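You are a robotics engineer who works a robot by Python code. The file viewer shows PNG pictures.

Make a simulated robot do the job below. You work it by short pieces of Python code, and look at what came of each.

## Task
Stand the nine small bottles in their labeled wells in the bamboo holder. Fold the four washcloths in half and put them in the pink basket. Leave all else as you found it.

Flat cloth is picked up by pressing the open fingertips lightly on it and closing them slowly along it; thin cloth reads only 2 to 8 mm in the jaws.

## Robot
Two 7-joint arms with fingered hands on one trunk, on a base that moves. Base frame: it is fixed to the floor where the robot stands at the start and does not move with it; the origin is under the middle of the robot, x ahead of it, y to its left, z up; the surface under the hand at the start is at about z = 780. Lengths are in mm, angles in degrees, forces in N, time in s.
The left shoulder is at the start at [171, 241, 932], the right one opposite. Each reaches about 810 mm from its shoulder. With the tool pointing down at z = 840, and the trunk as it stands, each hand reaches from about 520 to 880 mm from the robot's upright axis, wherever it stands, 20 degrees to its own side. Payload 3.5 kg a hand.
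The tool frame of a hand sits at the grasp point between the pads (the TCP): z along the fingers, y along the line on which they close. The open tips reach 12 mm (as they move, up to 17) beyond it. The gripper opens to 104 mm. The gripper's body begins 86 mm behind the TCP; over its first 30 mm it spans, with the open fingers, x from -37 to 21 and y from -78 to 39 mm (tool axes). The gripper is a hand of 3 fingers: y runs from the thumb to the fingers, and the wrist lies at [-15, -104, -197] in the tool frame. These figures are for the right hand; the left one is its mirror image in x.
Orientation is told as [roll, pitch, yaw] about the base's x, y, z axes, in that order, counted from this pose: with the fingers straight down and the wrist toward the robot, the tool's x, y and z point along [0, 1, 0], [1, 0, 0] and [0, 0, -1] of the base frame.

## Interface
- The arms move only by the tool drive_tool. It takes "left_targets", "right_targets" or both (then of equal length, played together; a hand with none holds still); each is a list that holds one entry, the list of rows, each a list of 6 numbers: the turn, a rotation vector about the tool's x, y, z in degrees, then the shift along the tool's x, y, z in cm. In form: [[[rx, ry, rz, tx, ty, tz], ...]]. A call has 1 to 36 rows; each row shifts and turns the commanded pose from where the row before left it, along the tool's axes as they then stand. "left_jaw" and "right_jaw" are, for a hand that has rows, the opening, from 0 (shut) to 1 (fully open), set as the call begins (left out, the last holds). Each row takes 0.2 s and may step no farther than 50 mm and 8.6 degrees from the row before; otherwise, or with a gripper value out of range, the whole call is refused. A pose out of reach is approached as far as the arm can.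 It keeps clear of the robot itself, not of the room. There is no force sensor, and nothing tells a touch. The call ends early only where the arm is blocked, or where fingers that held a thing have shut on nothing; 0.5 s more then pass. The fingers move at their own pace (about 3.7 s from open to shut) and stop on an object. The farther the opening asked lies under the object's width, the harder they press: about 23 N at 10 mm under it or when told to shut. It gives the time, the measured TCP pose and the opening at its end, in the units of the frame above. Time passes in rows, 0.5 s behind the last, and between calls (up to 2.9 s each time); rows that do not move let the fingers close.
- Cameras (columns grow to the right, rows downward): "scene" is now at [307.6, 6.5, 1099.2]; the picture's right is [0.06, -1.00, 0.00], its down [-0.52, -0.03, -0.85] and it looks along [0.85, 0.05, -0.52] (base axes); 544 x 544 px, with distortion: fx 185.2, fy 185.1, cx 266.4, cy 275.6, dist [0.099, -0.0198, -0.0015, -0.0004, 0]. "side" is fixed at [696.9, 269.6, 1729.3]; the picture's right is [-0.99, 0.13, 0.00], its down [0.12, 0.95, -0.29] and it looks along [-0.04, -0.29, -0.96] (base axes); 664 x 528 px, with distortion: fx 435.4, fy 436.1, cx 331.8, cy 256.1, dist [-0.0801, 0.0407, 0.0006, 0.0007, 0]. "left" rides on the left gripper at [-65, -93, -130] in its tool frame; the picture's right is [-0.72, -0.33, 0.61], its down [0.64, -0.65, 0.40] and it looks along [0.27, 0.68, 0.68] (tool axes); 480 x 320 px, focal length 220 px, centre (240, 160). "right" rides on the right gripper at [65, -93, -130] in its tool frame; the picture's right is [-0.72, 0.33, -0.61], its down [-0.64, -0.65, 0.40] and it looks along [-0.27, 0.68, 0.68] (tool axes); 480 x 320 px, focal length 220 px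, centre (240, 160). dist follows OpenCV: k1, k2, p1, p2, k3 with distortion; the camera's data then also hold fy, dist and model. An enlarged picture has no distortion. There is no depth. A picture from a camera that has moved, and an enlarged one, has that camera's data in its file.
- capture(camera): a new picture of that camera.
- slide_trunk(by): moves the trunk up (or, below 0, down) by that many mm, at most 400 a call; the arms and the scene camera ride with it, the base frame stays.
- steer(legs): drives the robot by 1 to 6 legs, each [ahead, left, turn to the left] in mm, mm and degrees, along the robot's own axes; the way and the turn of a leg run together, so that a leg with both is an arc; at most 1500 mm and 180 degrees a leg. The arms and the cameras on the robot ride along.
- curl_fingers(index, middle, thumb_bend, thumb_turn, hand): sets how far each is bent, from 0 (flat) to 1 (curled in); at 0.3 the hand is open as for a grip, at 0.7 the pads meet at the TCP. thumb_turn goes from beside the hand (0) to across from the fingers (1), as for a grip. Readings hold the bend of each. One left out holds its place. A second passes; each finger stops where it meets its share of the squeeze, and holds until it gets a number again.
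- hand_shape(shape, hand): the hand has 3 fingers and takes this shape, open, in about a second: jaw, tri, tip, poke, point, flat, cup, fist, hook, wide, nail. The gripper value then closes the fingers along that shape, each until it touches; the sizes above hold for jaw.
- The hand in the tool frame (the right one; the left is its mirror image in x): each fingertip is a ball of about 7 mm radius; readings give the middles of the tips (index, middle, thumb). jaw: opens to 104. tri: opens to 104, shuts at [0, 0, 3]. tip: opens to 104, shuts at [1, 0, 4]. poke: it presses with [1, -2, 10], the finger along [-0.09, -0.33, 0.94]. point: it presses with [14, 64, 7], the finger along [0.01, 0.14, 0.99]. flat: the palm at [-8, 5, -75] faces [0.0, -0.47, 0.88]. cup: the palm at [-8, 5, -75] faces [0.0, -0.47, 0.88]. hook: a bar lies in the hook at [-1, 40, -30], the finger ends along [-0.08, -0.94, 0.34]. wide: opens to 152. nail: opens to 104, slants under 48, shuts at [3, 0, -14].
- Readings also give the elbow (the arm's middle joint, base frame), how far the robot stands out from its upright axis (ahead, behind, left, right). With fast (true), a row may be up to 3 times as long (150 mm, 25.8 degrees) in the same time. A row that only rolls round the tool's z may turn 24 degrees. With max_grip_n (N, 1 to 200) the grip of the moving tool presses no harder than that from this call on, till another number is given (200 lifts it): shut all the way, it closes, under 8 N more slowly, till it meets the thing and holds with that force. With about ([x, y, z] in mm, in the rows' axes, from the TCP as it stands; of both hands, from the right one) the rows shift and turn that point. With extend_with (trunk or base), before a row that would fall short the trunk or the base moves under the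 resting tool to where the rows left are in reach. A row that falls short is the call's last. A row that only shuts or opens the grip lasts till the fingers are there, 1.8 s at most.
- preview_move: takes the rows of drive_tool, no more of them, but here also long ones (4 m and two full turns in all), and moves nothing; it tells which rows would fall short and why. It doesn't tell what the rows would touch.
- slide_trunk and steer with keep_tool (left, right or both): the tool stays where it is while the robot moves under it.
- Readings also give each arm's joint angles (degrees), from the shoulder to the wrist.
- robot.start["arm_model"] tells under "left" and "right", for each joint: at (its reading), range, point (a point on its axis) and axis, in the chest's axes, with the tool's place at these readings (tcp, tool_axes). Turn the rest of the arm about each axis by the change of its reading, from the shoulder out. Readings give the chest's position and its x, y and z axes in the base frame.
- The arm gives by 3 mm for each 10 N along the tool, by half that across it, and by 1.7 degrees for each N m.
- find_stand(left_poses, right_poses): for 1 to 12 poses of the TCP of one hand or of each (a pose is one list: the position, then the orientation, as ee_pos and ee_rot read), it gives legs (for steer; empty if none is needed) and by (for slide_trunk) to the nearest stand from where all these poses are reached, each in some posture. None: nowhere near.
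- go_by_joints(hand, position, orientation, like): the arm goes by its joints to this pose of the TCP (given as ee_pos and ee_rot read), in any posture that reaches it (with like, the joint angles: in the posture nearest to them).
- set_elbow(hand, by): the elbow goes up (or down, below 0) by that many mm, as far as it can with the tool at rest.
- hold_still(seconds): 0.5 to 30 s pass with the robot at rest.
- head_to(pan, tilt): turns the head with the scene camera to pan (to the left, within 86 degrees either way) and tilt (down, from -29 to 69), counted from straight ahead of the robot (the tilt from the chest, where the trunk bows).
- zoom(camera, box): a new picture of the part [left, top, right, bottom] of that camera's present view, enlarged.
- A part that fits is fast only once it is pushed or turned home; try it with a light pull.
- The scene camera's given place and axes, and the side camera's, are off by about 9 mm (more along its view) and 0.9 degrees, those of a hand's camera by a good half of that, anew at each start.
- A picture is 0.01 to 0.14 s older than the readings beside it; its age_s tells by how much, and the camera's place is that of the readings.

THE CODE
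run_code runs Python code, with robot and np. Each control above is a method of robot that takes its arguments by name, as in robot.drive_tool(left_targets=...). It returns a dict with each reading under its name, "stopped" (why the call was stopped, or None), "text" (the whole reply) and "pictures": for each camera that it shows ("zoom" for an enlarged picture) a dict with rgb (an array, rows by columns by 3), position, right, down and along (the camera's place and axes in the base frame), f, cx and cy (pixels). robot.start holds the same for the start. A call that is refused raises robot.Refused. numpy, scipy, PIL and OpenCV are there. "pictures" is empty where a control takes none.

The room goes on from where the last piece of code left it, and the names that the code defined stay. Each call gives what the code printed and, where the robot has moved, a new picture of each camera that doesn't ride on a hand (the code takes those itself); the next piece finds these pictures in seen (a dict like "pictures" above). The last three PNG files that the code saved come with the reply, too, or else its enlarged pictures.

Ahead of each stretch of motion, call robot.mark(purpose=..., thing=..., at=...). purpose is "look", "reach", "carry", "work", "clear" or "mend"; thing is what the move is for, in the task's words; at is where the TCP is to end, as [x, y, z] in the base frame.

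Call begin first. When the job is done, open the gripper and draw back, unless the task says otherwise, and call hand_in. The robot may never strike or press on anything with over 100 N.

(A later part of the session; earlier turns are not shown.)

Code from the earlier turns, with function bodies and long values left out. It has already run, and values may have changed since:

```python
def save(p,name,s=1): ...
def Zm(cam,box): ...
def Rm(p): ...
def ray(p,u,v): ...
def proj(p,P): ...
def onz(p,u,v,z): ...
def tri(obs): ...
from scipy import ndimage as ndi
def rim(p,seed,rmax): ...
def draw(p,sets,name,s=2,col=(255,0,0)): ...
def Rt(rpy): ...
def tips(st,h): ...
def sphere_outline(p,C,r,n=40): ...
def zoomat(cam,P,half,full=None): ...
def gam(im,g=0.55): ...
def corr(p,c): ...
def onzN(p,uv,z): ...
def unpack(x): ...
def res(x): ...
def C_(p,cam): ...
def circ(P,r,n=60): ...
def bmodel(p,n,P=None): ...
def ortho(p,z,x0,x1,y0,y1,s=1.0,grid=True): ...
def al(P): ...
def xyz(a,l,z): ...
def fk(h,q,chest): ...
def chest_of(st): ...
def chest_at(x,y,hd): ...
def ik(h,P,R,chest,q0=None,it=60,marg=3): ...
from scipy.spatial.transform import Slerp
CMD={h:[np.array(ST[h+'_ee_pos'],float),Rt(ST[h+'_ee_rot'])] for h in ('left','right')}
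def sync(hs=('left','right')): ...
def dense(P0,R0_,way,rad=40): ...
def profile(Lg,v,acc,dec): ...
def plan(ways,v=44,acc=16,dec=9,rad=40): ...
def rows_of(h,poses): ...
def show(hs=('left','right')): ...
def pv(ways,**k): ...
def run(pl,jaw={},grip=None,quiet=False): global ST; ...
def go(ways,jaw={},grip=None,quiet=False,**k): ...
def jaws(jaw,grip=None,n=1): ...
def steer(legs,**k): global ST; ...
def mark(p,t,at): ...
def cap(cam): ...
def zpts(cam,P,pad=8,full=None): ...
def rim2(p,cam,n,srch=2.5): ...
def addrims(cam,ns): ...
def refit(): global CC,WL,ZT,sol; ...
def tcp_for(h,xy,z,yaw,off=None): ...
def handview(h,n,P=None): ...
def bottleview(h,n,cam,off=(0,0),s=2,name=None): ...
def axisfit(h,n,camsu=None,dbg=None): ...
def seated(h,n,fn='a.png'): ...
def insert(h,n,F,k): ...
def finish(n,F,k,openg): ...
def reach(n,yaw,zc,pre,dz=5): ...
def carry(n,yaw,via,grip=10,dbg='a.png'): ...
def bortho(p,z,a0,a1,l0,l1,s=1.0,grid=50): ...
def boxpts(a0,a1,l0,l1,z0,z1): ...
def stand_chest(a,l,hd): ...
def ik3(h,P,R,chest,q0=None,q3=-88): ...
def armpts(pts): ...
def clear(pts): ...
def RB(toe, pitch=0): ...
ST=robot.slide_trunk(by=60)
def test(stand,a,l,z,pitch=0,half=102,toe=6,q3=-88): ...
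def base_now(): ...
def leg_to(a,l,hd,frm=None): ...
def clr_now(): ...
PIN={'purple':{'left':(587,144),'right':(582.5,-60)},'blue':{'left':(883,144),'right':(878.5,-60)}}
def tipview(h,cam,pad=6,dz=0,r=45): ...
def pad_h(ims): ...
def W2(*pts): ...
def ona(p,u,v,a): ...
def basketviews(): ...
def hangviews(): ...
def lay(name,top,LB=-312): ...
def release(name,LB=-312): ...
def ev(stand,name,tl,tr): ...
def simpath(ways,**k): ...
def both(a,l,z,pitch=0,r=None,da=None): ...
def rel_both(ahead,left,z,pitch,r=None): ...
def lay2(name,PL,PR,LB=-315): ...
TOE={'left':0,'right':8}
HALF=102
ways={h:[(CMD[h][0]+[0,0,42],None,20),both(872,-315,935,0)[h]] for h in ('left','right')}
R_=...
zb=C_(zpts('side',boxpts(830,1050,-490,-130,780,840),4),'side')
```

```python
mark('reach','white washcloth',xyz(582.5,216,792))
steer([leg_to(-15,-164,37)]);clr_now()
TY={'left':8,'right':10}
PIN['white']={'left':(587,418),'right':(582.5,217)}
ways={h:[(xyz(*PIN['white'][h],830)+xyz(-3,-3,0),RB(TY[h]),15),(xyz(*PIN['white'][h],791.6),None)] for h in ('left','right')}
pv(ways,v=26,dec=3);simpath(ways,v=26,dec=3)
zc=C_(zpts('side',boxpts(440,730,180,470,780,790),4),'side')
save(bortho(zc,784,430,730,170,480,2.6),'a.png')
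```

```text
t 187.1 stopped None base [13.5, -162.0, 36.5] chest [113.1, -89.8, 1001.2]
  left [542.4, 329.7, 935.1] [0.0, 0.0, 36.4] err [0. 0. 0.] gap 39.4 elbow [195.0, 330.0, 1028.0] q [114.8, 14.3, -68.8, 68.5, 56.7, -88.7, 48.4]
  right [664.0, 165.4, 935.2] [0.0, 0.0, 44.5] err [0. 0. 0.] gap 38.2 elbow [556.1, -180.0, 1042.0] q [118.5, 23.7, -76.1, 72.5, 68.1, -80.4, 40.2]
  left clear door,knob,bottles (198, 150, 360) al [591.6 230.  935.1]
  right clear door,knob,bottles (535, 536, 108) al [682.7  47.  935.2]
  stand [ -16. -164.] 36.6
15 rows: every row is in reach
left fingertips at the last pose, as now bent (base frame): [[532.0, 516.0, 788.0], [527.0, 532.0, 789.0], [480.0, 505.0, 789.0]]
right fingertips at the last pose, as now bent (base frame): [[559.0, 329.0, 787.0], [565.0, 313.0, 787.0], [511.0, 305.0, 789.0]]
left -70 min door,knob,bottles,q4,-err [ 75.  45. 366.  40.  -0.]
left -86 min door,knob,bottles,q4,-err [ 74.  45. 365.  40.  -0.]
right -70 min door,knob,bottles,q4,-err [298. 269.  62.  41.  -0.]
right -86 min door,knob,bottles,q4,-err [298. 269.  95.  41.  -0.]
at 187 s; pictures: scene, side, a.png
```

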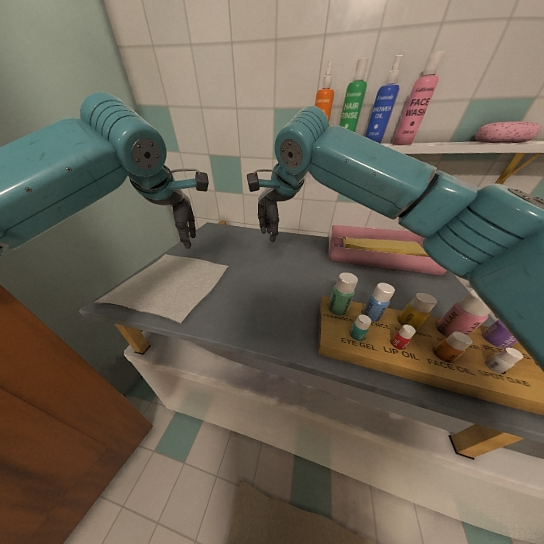

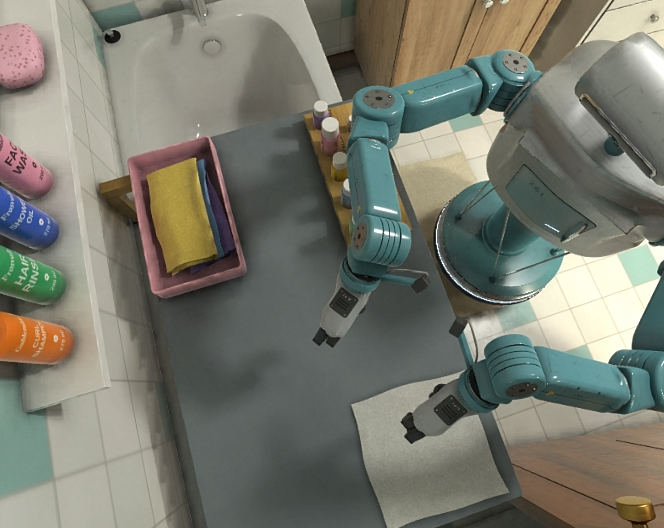

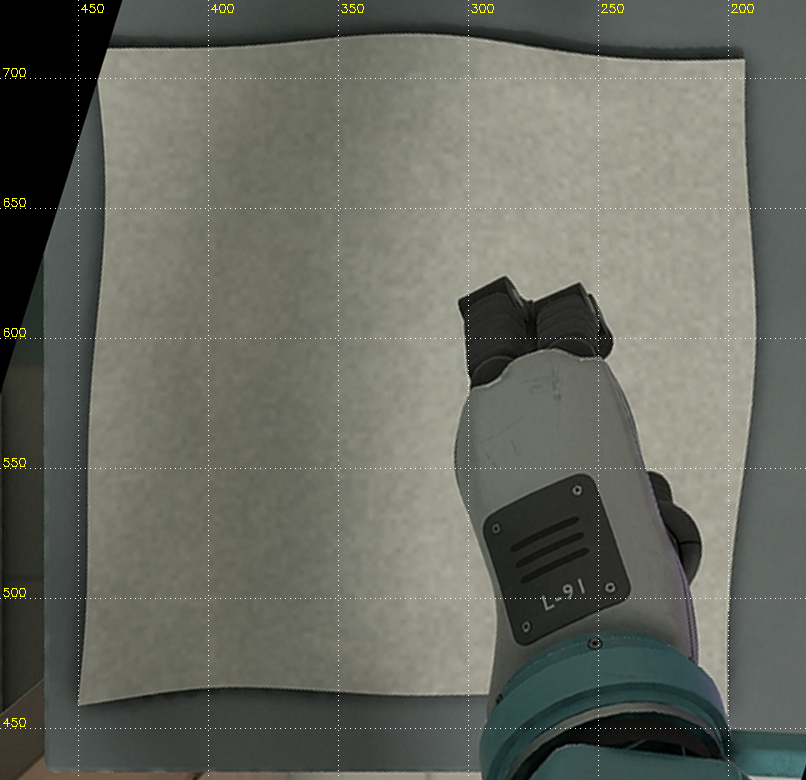

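```python
PIN['white']={'left':(586.5,415),'right':(582.5,217)}
ways={h:[(xyz(*PIN['white'][h],830)+xyz(-3,-3,0),RB(TY[h]),15),(xyz(*PIN['white'][h],791.6),None)] for h in ('left','right')}
r=pv(ways,v=26,dec=3);assert 'every row is in reach' in r['text']
go(ways,v=26,dec=3);clr_now()
print(al(tips(ST,'left')).round(1),al(tips(ST,'right')).round(1))
if all(1.5<ST[h+'_ee_pos'][2]-CMD[h][0][2]<5 for h in ('left','right')):
    mark('work','white washcloth',CMD['right'][0])
    jaws({'left':0,'right':0},grip=22,n=2)
    print(ST['left_fingertips'],ST['right_fingertips'])
save(gam(pad_h([tipview('left','left',r=50),tipview('right','right',r=50)]),.8),'a.png',1.5)
zc=C_(zpts('side',boxpts(440,730,180,470,780,790),4),'side');zc2=C_(zpts('scene',boxpts(440,730,180,470,780,790),4),'scene')
save(np.hstack([bortho(zc,784,430,730,170,480,2.4),bortho(zc2,784,430,730,170,480,2.4)]),'b.png')
```

```text
15 rows: every row is in reach
left fingertips at the last pose, as now bent (base frame): [[532.0, 513.0, 788.0], [527.0, 529.0, 789.0], [480.0, 502.0, 789.0]]
right fingertips at the last pose, as now bent (base frame): [[559.0, 329.0, 787.0], [565.0, 313.0, 787.0], [511.0, 305.0, 789.0]]
t 190.6 stopped None base [13.4, -164.3, 36.4] chest [112.1, -90.2, 1001.1]
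  left [504.5, 511.4, 794.3] [0.0, -0.1, 18.1] err [-0.6  0.4  2.7] gap 39.4 elbow [157.0, 362.0, 959.0] q [100.4, 23.2, -60.8, 41.1, 68.2, -62.3, -5.5]
  right [535.0, 315.1, 794.7] [-0.1, -0.2, 19.9] err [-0.7 -0.2  3.1] gap 36.7 elbow [430.0, -14.0, 986.0] q [108.3, -16.4, -86.2, 40.6, 49.6, -81.4, 75.9]
  left clear door,knob,bottles (77, 47, 507) al [586.  415.5 794.3]
  right clear door,knob,bottles (297, 268, 119) al [581.8 216.9 794.7]
  stand [ -17. -164.] 36.6
[[611.8 412.6 790. ]
 [610.6 430.  791.6]
 [559.1 411.9 791.7]] [[606.7 226.7 790.8]
 [609.5 210.2 790.6]
 [554.6 212.9 790.7]]
t 193.4 stopped None base [13.5, -164.3, 36.4] chest [112.5, -90.4, 1000.9]
  left [506.5, 508.9, 794.8] [-0.2, -0.2, 18.0] err [ 1.4 -2.1  3.2] gap 0.0 elbow [157.0, 362.0, 958.0] q [100.4, 23.2, -60.8, 41.5, 68.2, -62.3, -5.2]
  right [536.2, 315.6, 794.2] [0.0, -0.3, 19.9] err [0.5 0.3 2.6] gap 2.7 elbow [429.0, -13.0, 986.0] q [108.3, -16.5, -86.2, 40.2, 49.5, -81.1, 75.7]
[[-2.8, 5.8, 3.0], [9.8, 4.2, 3.9], [3.0, -9.0, 2.7]] [[5.1, 3.4, 2.4], [-12.3, 3.0, 2.8], [0.9, -12.8, 1.2]]
at 194 s; pictures: scene, side, a.png, b.png
```

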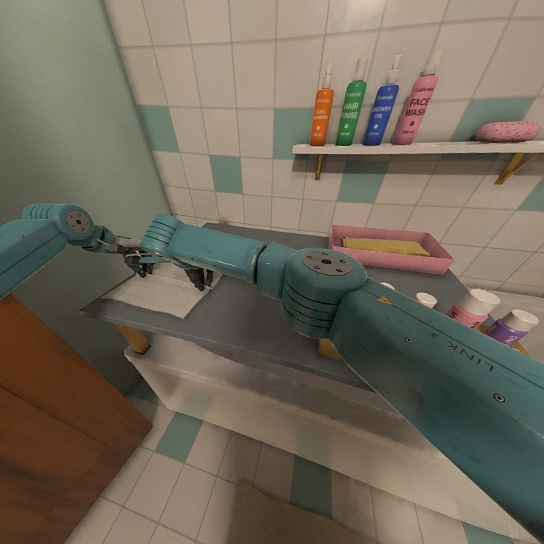

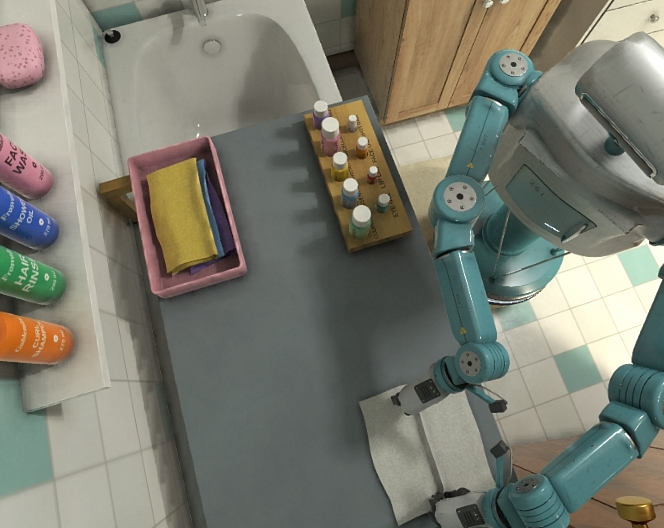

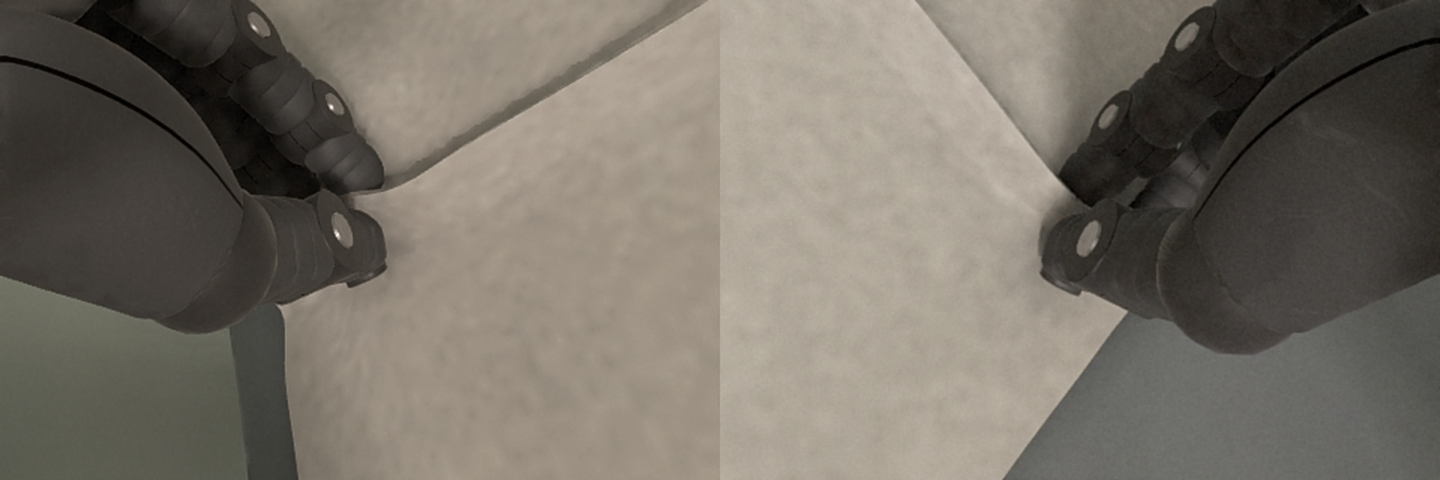

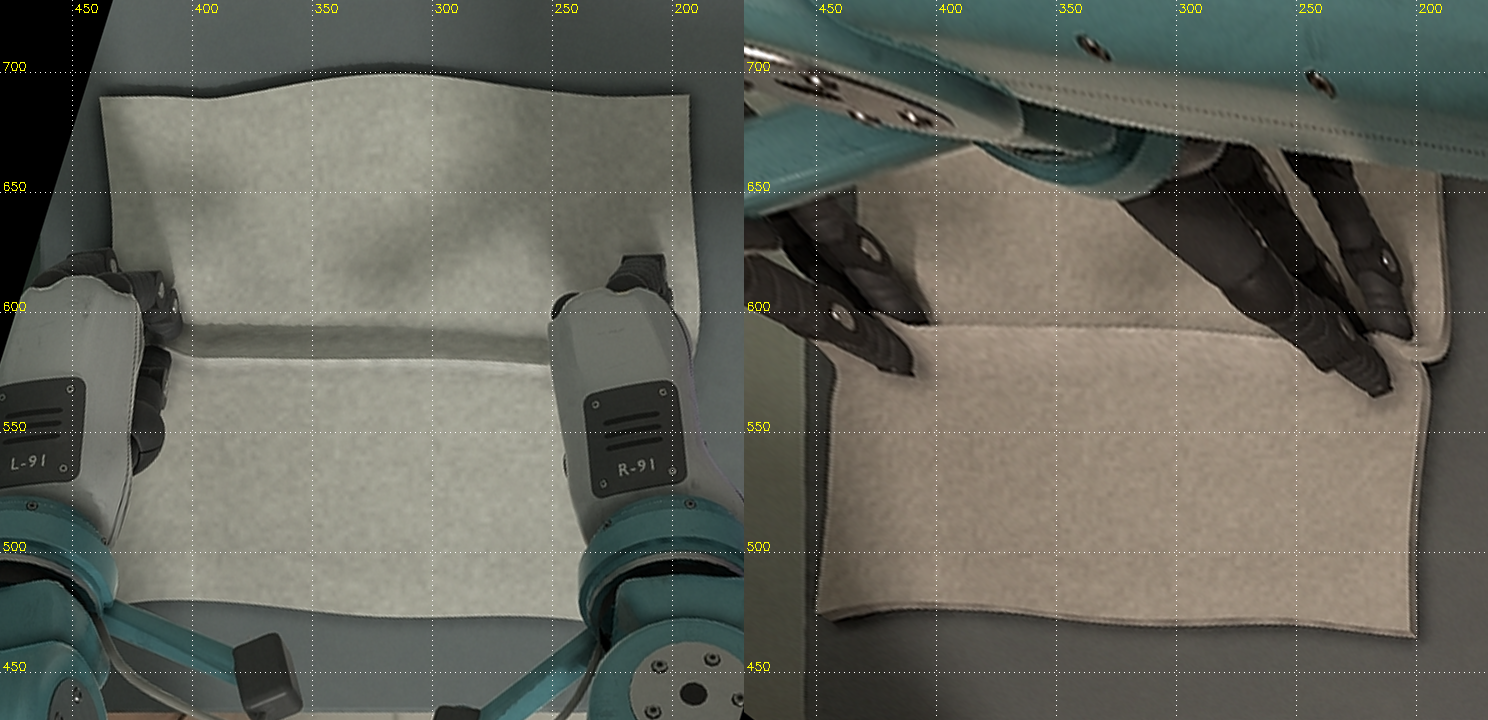

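```python
TOE={'left':4,'right':9};HALF=99;DA=0
ways=W2(both(590,306,890,4,r=35,da=2),rel_both(800,-20,988,25))
r=pv(ways,v=24);simpath(ways,v=24)
```

```text
16 rows: every row is in reach
left fingertips at the last pose, as now bent (base frame): [[616.0, 374.0, 988.0], [606.0, 386.0, 986.0], [601.0, 371.0, 982.0]]
right fingertips at the last pose, as now bent (base frame): [[725.0, 223.0, 985.0], [736.0, 209.0, 986.0], [718.0, 209.0, 979.0]]
left -70 min door,knob,bottles,q4,-err [ 76.  47. 348.  42.  -0.]
left -86 min door,knob,bottles,q4,-err [ 75.  48. 348.  42.  -0.]
right -70 min door,knob,bottles,q4,-err [298. 271.  79.  41.  -0.]
right -86 min door,knob,bottles,q4,-err [298. 271. 116.  41.  -0.]
at 194 s; pictures: scene, side
```

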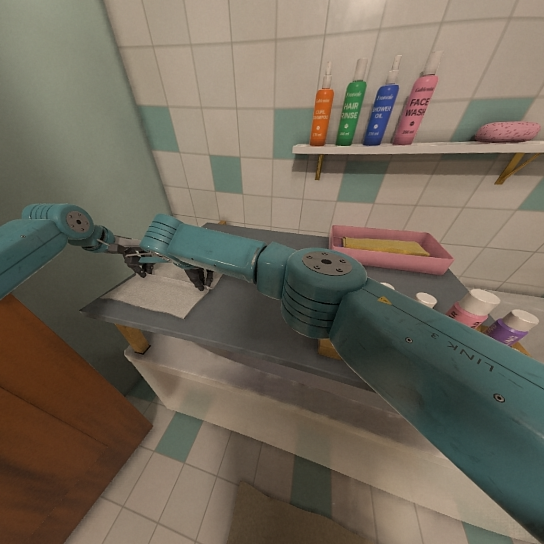

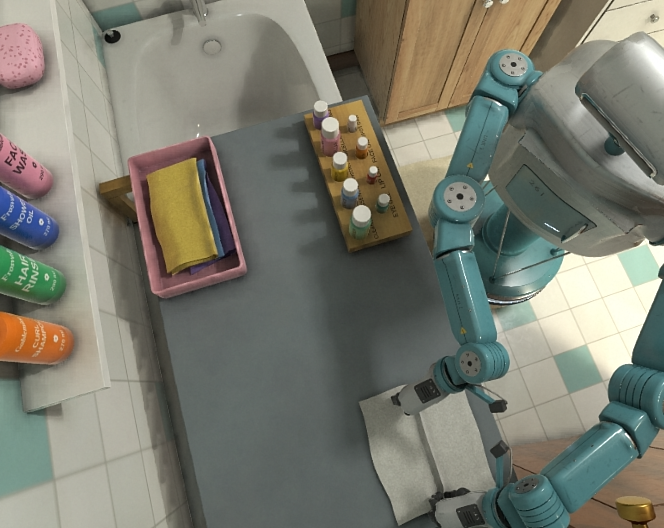

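```python
def plan_sync(ways,v=24,acc=5,dec=6):
    n=len(ways['left']);D={h:dense(*CMD[h],[(w[0],w[1],0) for w in ways[h]]) for h in ways}
    K=9 # common corner rounding: smooth both over the same parameter window
    X={h:ndi.uniform_filter1d(np.vstack([2*D[h][1][0]-D[h][1][60:0:-1],D[h][1],2*D[h][1][-1]-D[h][1][-2:-62:-1]]),91,axis=0)[60:-60] for h in D}
    ds=np.maximum(*[np.maximum(np.linalg.norm(np.diff(X[h],axis=0),axis=1),np.diff(D[h][0])) for h in D]);S=np.r_[0,np.cumsum(ds)]
    s,t=profile(S[-1],v,acc,dec);N=int(np.ceil(t[-1]));sk=np.clip(np.interp(np.linspace(0,t[-1],N+1)[1:],t,s),0,S[-1])
    return {h:list(zip(np.stack([np.interp(sk,S,X[h][:,k]) for k in range(3)],1),Slerp(S,D[h][2])(sk).as_matrix())) for h in D}
pl=plan_sync(ways);sp=[np.linalg.norm(a[0]-b[0]) for a,b in zip(pl['left'],pl['right'])];print(np.round(sp,1))
r=robot.preview_move(**{h+'_targets':[rows_of(h,p)] for h,p in pl.items()});print(r['text']);assert 'every row is in reach' in r['text'] and max(sp)<200
mark('work','white washcloth',ways['right'][-1][0])
run(pl);clr_now();print(ST['left_fingertips'],ST['right_fingertips'])
def hangviews():
    P=np.array(ST['right_ee_pos']);Pl=np.array(ST['left_ee_pos']);X=np.vstack([circ(p+[0,0,dz],45,8) for p in (P,Pl) for dz in (-150,25)])
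    save(gam(pad_h([cap('left')['rgb'],cap('right')['rgb']]),.8),'a.png',1.5)
    save(gam(zpts('scene',X,2)['rgb'],.8),'b.png',1.5);save(gam(zpts('side',X,2)['rgb'],.8),'c.png',1.3)
hangviews()
```

```text
[198.  198.  198.  198.  198.  197.6 196.3 195.  193.6 192.7 192.3 192.4
 192.9 194.  195.4 196.6 197.6 198. ]
every row is in reach
left fingertips at the last pose, as now bent (base frame): [[616.0, 374.0, 988.0], [606.0, 386.0, 986.0], [601.0, 371.0, 981.0]]
right fingertips at the last pose, as now bent (base frame): [[725.0, 223.0, 985.0], [737.0, 209.0, 987.0], [718.0, 208.0, 980.0]]
t 197.7 stopped None base [13.4, -164.3, 36.4] chest [112.6, -89.7, 1001.4]
  left [606.7, 375.2, 988.0] [-2.0, -24.9, 40.7] err [-0.6 -0.1  0. ] gap 0.0 elbow [200.0, 325.0, 1024.0] q [113.8, 12.7, -69.1, 66.7, 34.7, -73.2, 55.8]
  right [724.9, 216.8, 987.7] [-4.2, -24.6, 46.3] err [-0.5  0.5 -0.3] gap 0.0 elbow [553.0, -178.0, 1053.0] q [121.1, 23.3, -82.6, 70.8, 51.7, -59.5, 45.7]
  left clear door,knob,bottles (204, 153, 349) al [662.9 263.6 988. ]
  right clear door,knob,bottles (531, 531, 118) al [751.6  87.  987.7]
  stand [ -17. -164.] 36.6
[[-7.6, 4.9, 3.5], [11.2, 5.6, 5.0], [1.7, -7.1, 2.9]] [[6.6, 2.8, 4.3], [-11.8, -0.6, 2.3], [2.3, -12.8, 3.6]]
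at 198 s; pictures: scene, side, a.png, b.png, c.png
```

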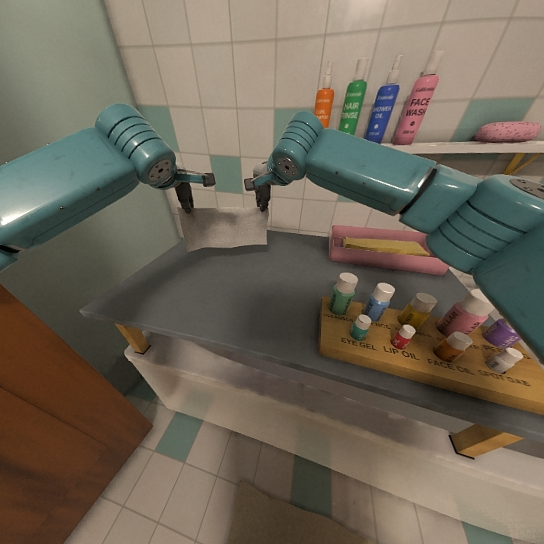

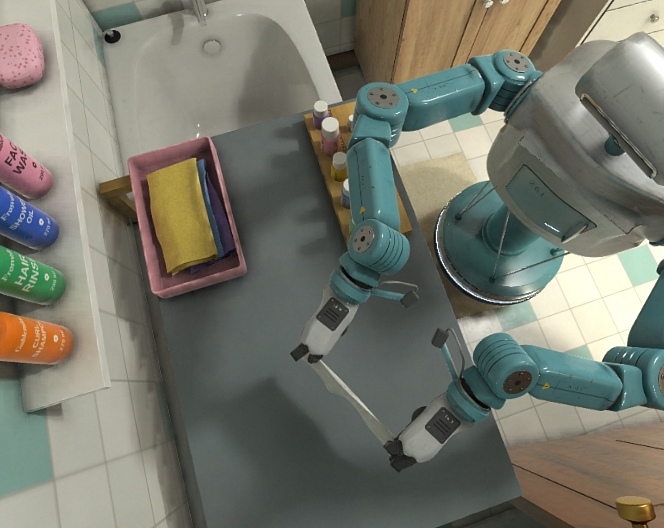

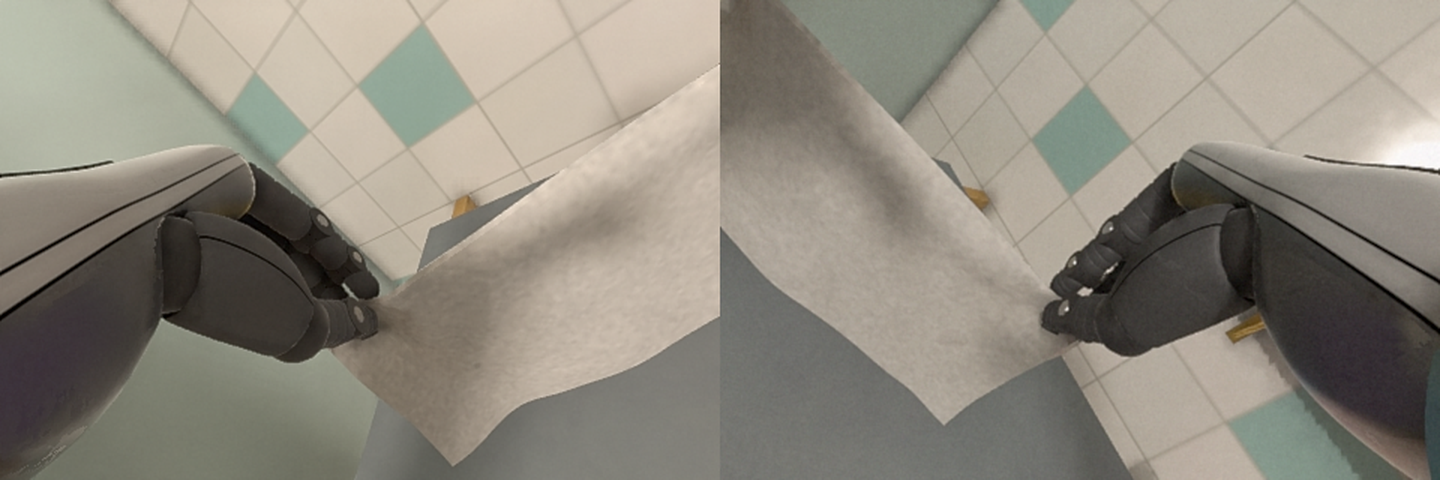

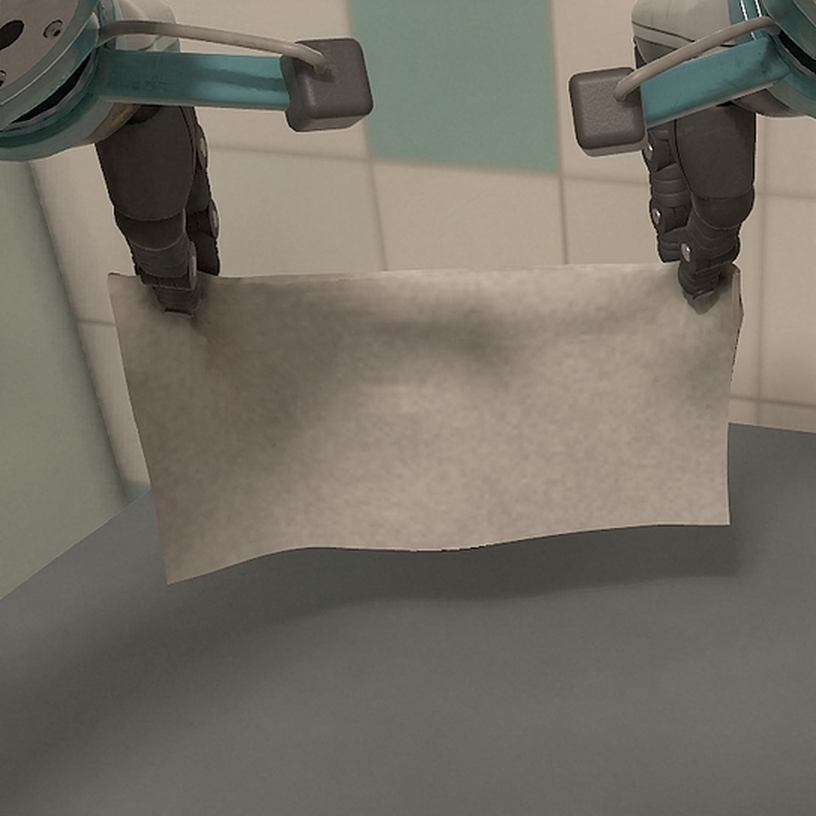

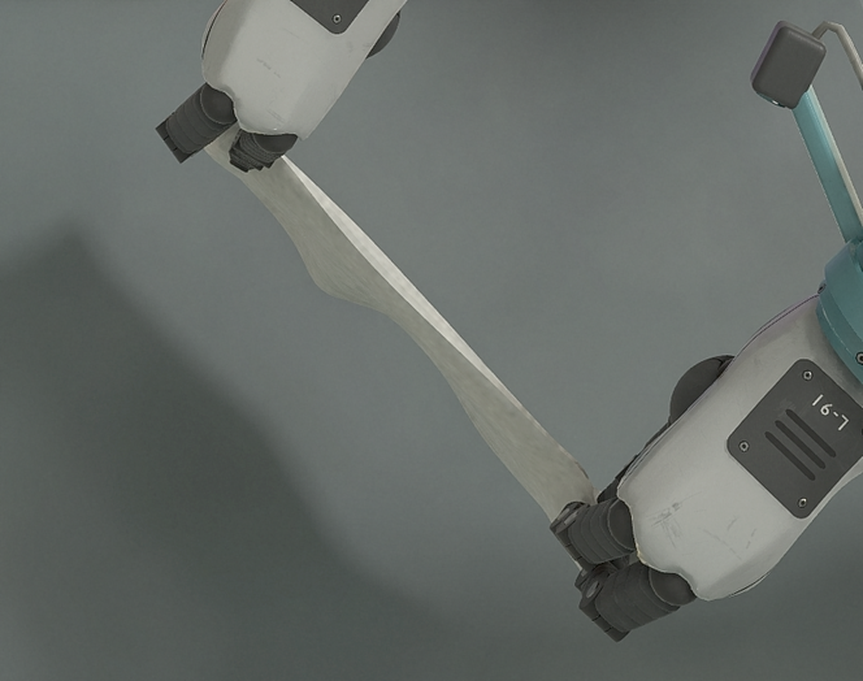

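```python
mark('carry','white washcloth',xyz(950,-414,988))
steer([leg_to(150,-296,10.05)]);clr_now()
zs_=C_(zpts('scene',boxpts(840,1040,-480,-140,780,1020),4),'scene');save(zs_,'a.png',1.5)
Lp=C_(cap('left'),'left');Rp=C_(cap('right'),'right');save(gam(pad_h([Lp['rgb'],Rp['rgb']]),.8),'b.png',1.5)
zb2=C_(zpts('side',boxpts(830,1050,-490,-130,780,990),4),'side');save(zb2,'c.png',1.5)
print(ST['left_fingertips'],ST['right_fingertips'])
```

```text
t 200.4 stopped None base [202.7, -267.0, 10.1] chest [324.2, -243.8, 1001.4]
  left [973.9, -48.5, 988.0] [-1.7, -25.1, 14.5] err [0. 0. 0.] gap 0.0 elbow [588.0, 87.0, 1024.0] q [113.9, 12.4, -69.3, 66.5, 34.2, -73.5, 56.1]
  right [1008.8, -242.9, 987.4] [-4.2, -24.5, 19.8] err [0. 0. 0.] gap 0.0 elbow [679.0, -519.0, 1053.0] q [121.1, 23.2, -82.6, 70.8, 51.6, -59.5, 45.7]
  left clear door,knob,bottles (501, 458, 109) al [ 950.5 -217.7  988. ]
  right clear door,knob,bottles (989, 944, 168) al [ 950.9 -415.2  987.4]
  stand [ 152. -297.] 10.1
[[-7.6, 4.9, 3.5], [11.2, 5.6, 5.0], [1.7, -7.1, 2.9]] [[6.6, 2.8, 4.3], [-11.8, -0.6, 2.3], [1.7, -13.4, 3.0]]
at 202 s; pictures: scene, side, a.png, b.png, c.png
```

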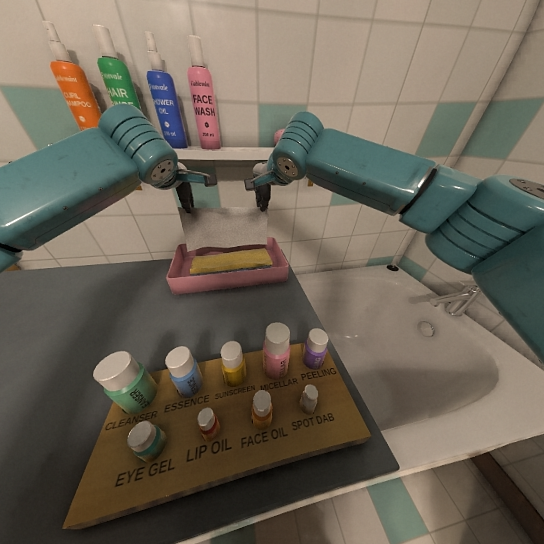

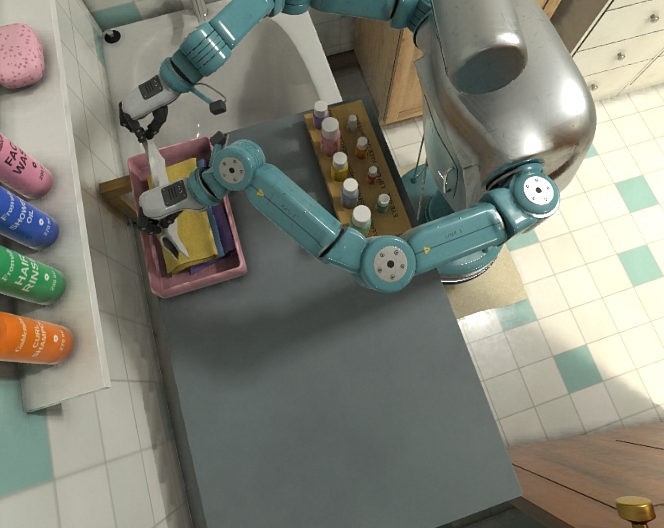

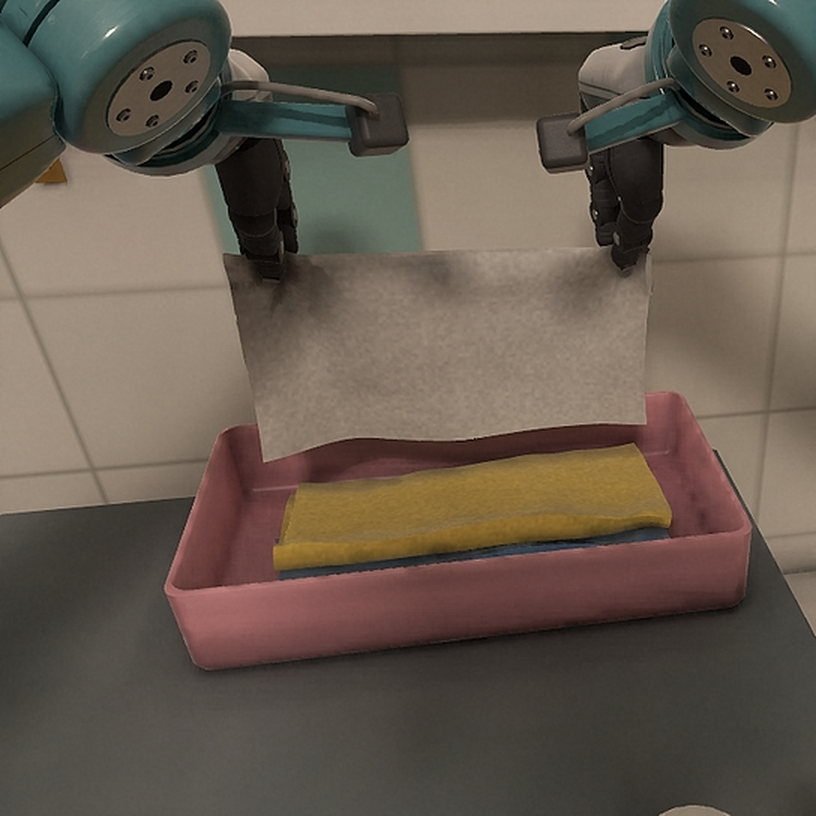

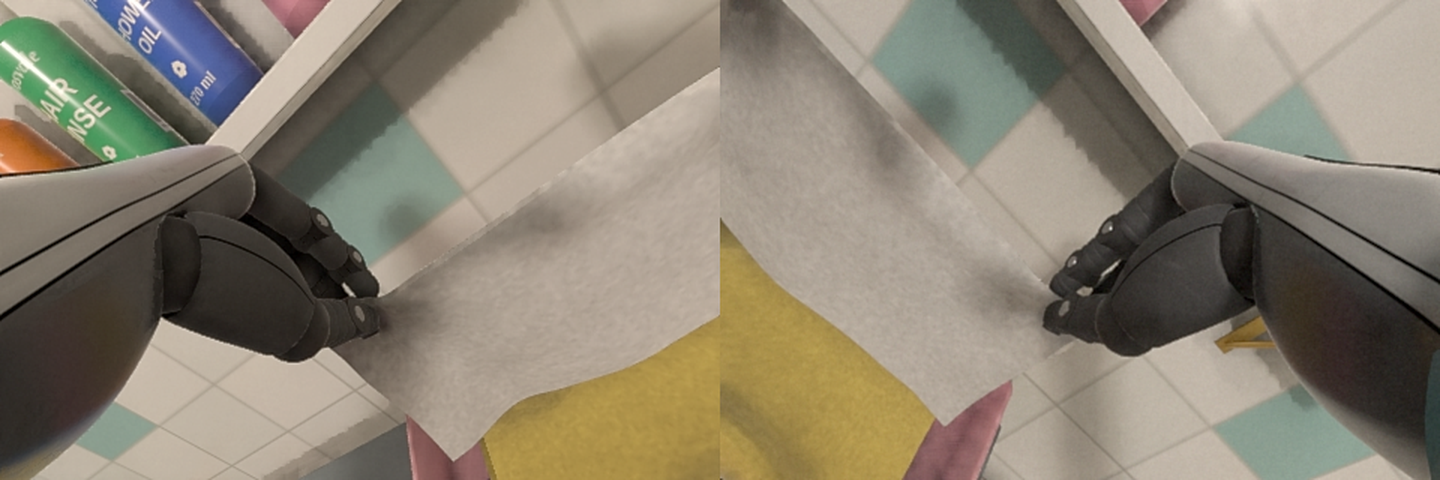

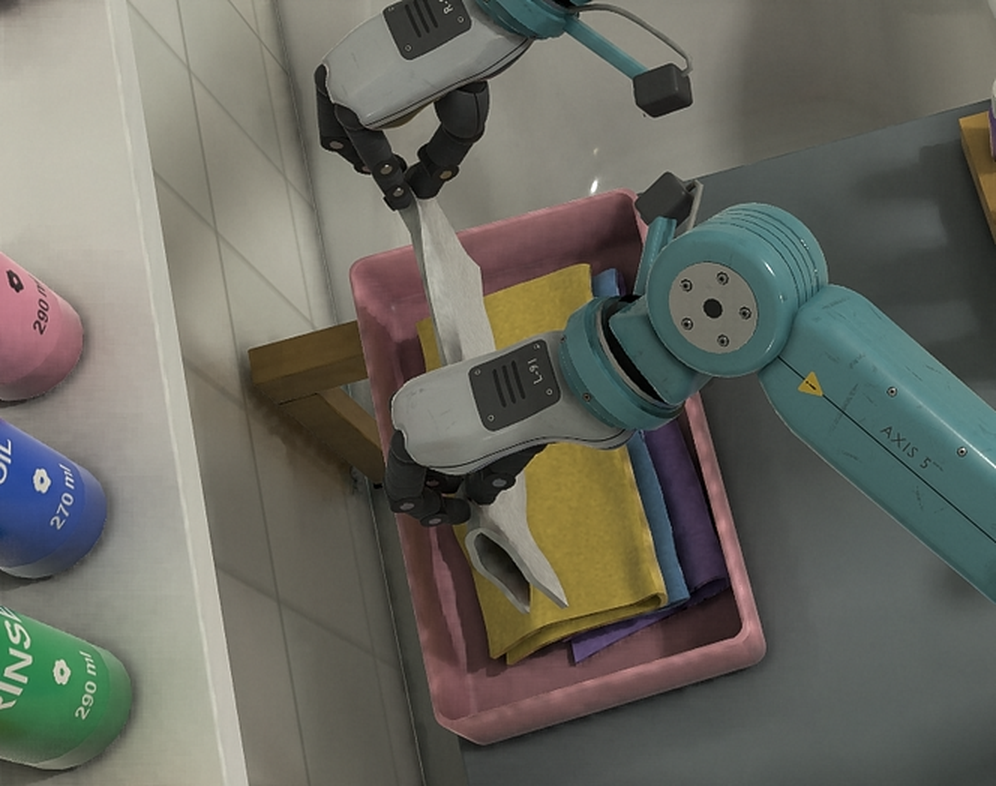

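```python
for nm,o in (('white near left',[(zs_,263/1.5,462/1.5),(zb2,567/1.5,607/1.5),(Lp,454/1.5,461/1.5)]),('white near right',[(zs_,645/1.5,425/1.5),(zb2,481/1.5,267/1.5),(Rp,225/1.5,426/1.5)]),
  ('yellow far right',[(zs_,635/1.5,444/1.5),(zb2,417/1.5,322/1.5)]),('yellow far left',[(zs_,297/1.5,485/1.5),(zb2,494/1.5,659/1.5)]),('yellow fold right',[(zs_,670/1.5,512/1.5),(zb2,586/1.5,264/1.5)]),('yellow fold left',[(zs_,274/1.5,547/1.5),(zb2,662/1.5,594/1.5)])):
    P,r=tri(o);print(nm,al(P).round(0),np.round(r,1))
print('white far left',al(onz(zb2,529/1.5,612/1.5,858)).round(0))
```

```text
white near left [ 943. -186.  861.] [0.7 1.1 1.1]
white near right [ 949. -433.  861.] [1.3 1.3 0.3]
yellow far right [1012. -438.  811.] [0.9 0.9]
yellow far left [1010. -189.  803.] [0.6 0.6]
yellow fold right [ 888. -437.  829.] [0.1 0.1]
yellow fold left [ 892. -191.  829.] [1.1 1.1]
white far left [ 967. -192.  858.]
at 202 s; pictures: none, as the robot has not moved
```

```python
lay2('white',[(1003,971),(1011,941),(988,926),(940,885),(891,848)],[(1001,972),(1009,944),(987,930),(940,887),(892,848)],LB=-316)
basketviews()
```

```text
18 rows: every row is in reach
left fingertips at the last pose, as now bent (base frame): [[922.0, -65.0, 845.0], [917.0, -47.0, 843.0], [907.0, -59.0, 845.0]]
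right fingertips at the last pose, as now bent (base frame): [[951.0, -246.0, 844.0], [954.0, -265.0, 845.0], [938.0, -256.0, 845.0]]
t 206.2 stopped None base [203.1, -267.3, 10.1] chest [324.5, -244.0, 1001.4]
  left [915.7, -58.6, 848.4] [-0.1, -0.1, 14.2] err [ 0.5 -0.4  0.4] gap 0.0 elbow [589.0, 87.1, 974.0] q [104.3, 12.4, -68.4, 66.7, 46.3, -83.9, 52.7]
  right [951.2, -253.2, 848.0] [0.0, -0.2, 18.8] err [ 0.5 -0.2  0. ] gap 0.0 elbow [685.0, -519.0, 1006.0] q [111.8, 23.3, -82.6, 70.9, 64.8, -69.3, 41.6]
  left clear door,knob,bottles (502, 457, 76) al [ 891.4 -217.5  848.4]
  right clear door,knob,bottles (996, 945, 140) al [ 892.4 -415.3  848. ]
  stand [ 152. -297.] 10.1
at 206 s; pictures: scene, side, a.png, b.png, c.png
```

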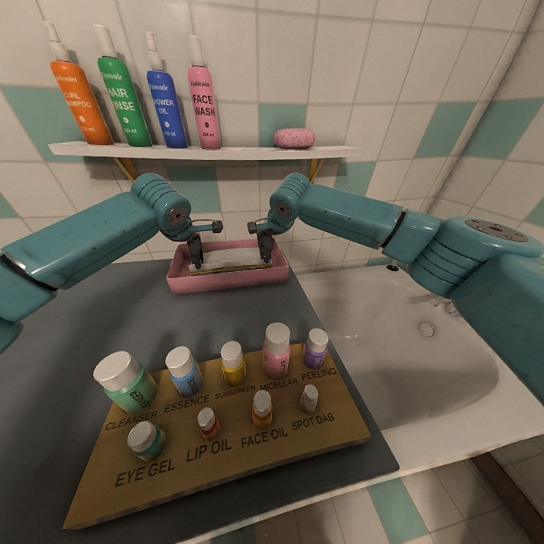

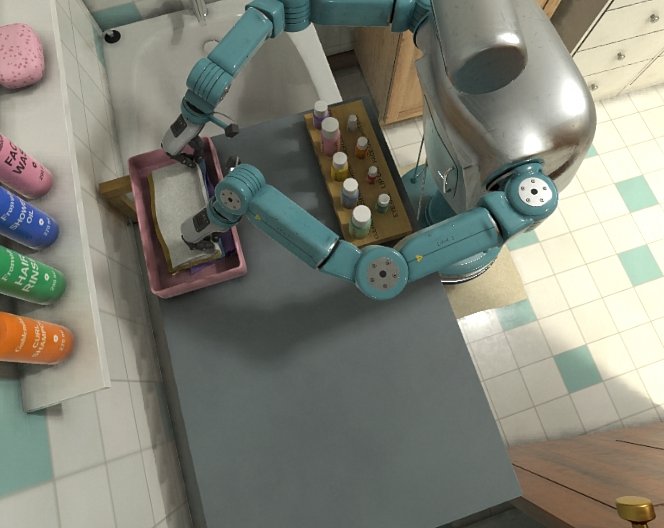

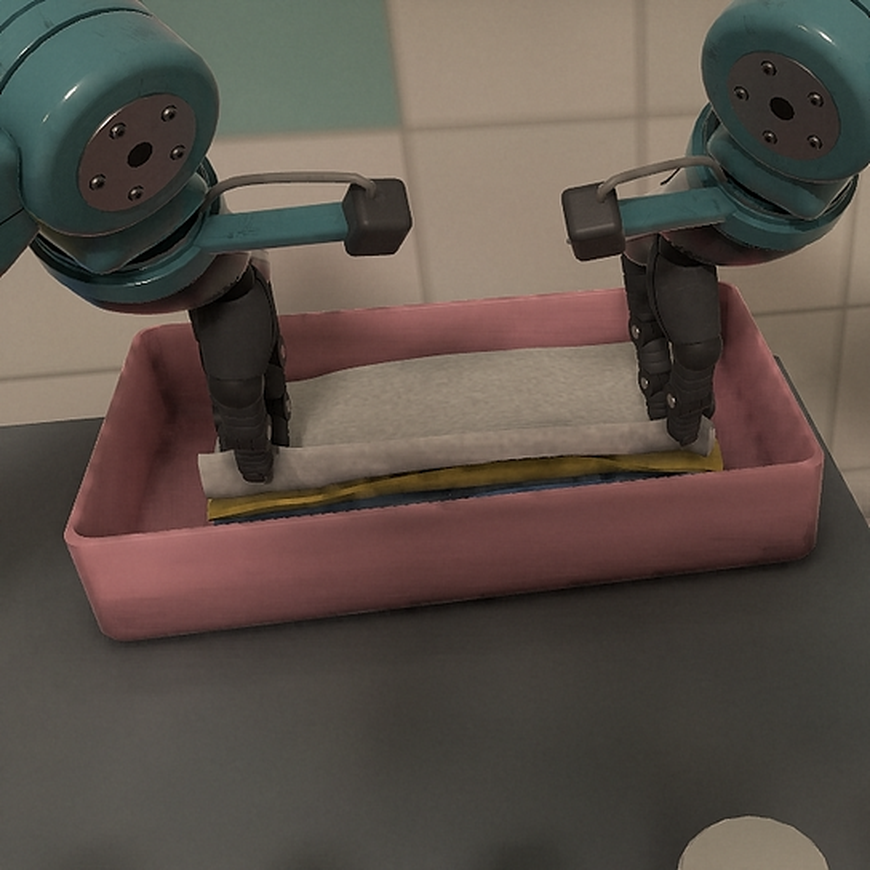

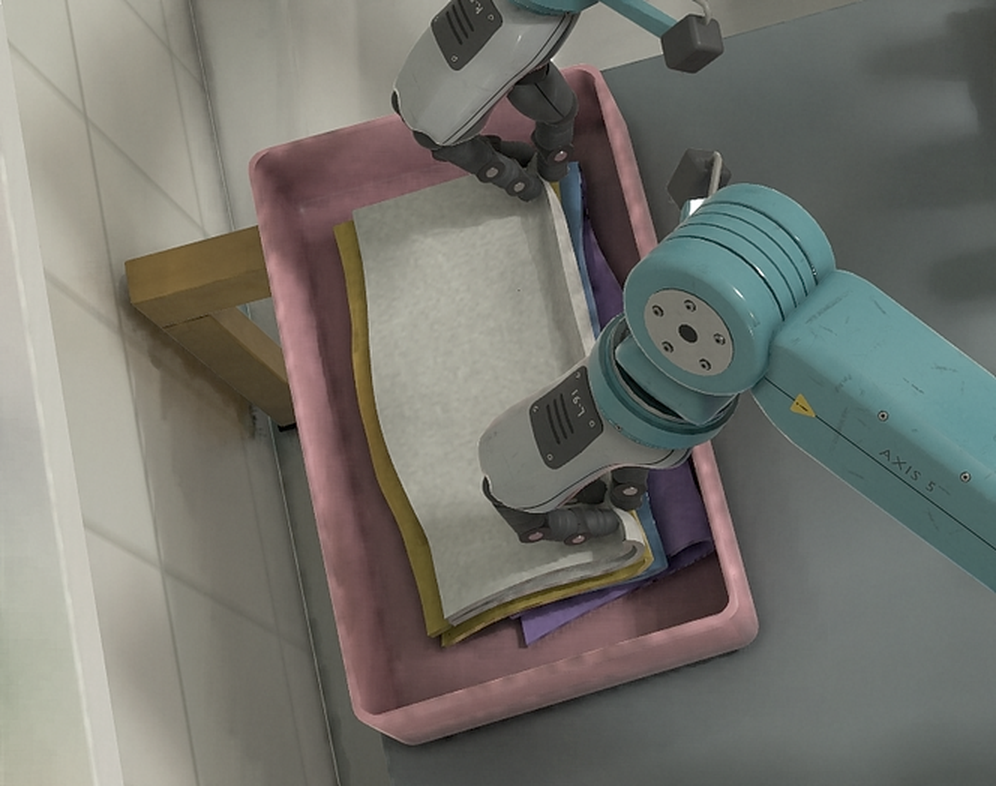

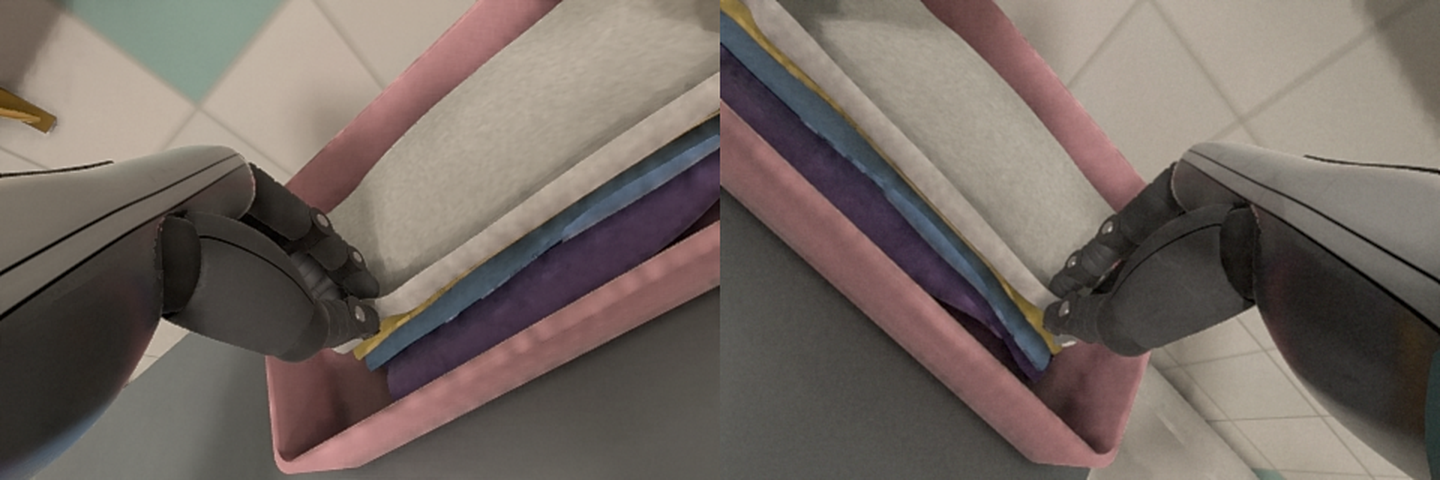

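```python
mark('clear','white washcloth',xyz(790,-440,975))
jaws({'left':34,'right':34})
ways={h:[(CMD[h][0]+[0,0,48],None,22),(xyz(790,-316+s*125,975),RB(-s*4))] for h,s in (('left',1),('right',-1))}
r=pv(ways);simpath(ways);assert 'every row is in reach' in r['text']
go(ways,jaw={'left':104,'right':104},v=26,acc=4);clr_now()
save(zpts('scene',boxpts(840,1040,-480,-140,780,850),4),'a.png',1.6)
save(zpts('side',boxpts(830,1050,-490,-130,780,850),2),'b.png',1.5)
save(zpts('scene',boxpts(465,620,-480,-120,800,915),2),'c.png',2)
```

```text
t 207.3 stopped None base [203.1, -267.3, 10.1] chest [324.5, -244.0, 1001.4]
  left [915.7, -58.6, 848.4] [0.0, -0.1, 14.3] err [ 0.5 -0.4  0.4] gap 35.9 elbow [589.0, 87.1, 974.0] q [104.4, 12.4, -68.4, 66.7, 46.3, -83.9, 52.7]
  right [951.3, -253.7, 847.9] [-0.1, -0.2, 18.8] err [ 0.6 -0.7 -0.1] gap 34.7 elbow [685.0, -519.0, 1006.0] q [111.8, 23.3, -82.6, 70.9, 64.9, -69.3, 41.6]
8 rows: every row is in reach
left fingertips at the last pose, as now bent (base frame): [[836.0, -54.0, 971.0], [834.0, -38.0, 972.0], [786.0, -54.0, 972.0]]
right fingertips at the last pose, as now bent (base frame): [[877.0, -285.0, 971.0], [881.0, -302.0, 971.0], [829.0, -303.0, 972.0]]
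left -70 min door,knob,bottles,q4,-err [447. 422.  83.  65.  -0.]
left -86 min door,knob,bottles,q4,-err [432. 419. 108.  65.  -0.]
right -70 min door,knob,bottles,q4,-err [977. 945. 128.  69.  -0.]
right -86 min door,knob,bottles,q4,-err [977. 945. 149.  69.  -0.]
t 210.0 stopped None base [203.1, -267.3, 10.1] chest [324.3, -244.1, 1001.9]
  left [811.6, -50.7, 975.3] [0.0, -0.2, 6.1] err [ 0.4 -0.5  0.3] gap 96.3 elbow [564.0, 143.0, 1023.0] q [112.9, 23.8, -59.1, 92.3, 59.7, -102.4, 52.8]
  right [855.4, -296.8, 974.8] [-0.1, -0.3, 13.9] err [ 0.6 -0.4 -0.2] gap 101.4 elbow [659.0, -580.0, 1073.0] q [126.1, 34.7, -78.3, 94.9, 73.7, -88.8, 55.1]
  left clear door,knob,bottles (461, 430, 145) al [ 790.3 -191.6  975.3]
  right clear door,knob,bottles (976, 945, 203) al [ 790.5 -441.5  974.8]
  stand [ 152. -297.] 10.1
at 215 s; pictures: scene, side, a.png, b.png, c.png
```

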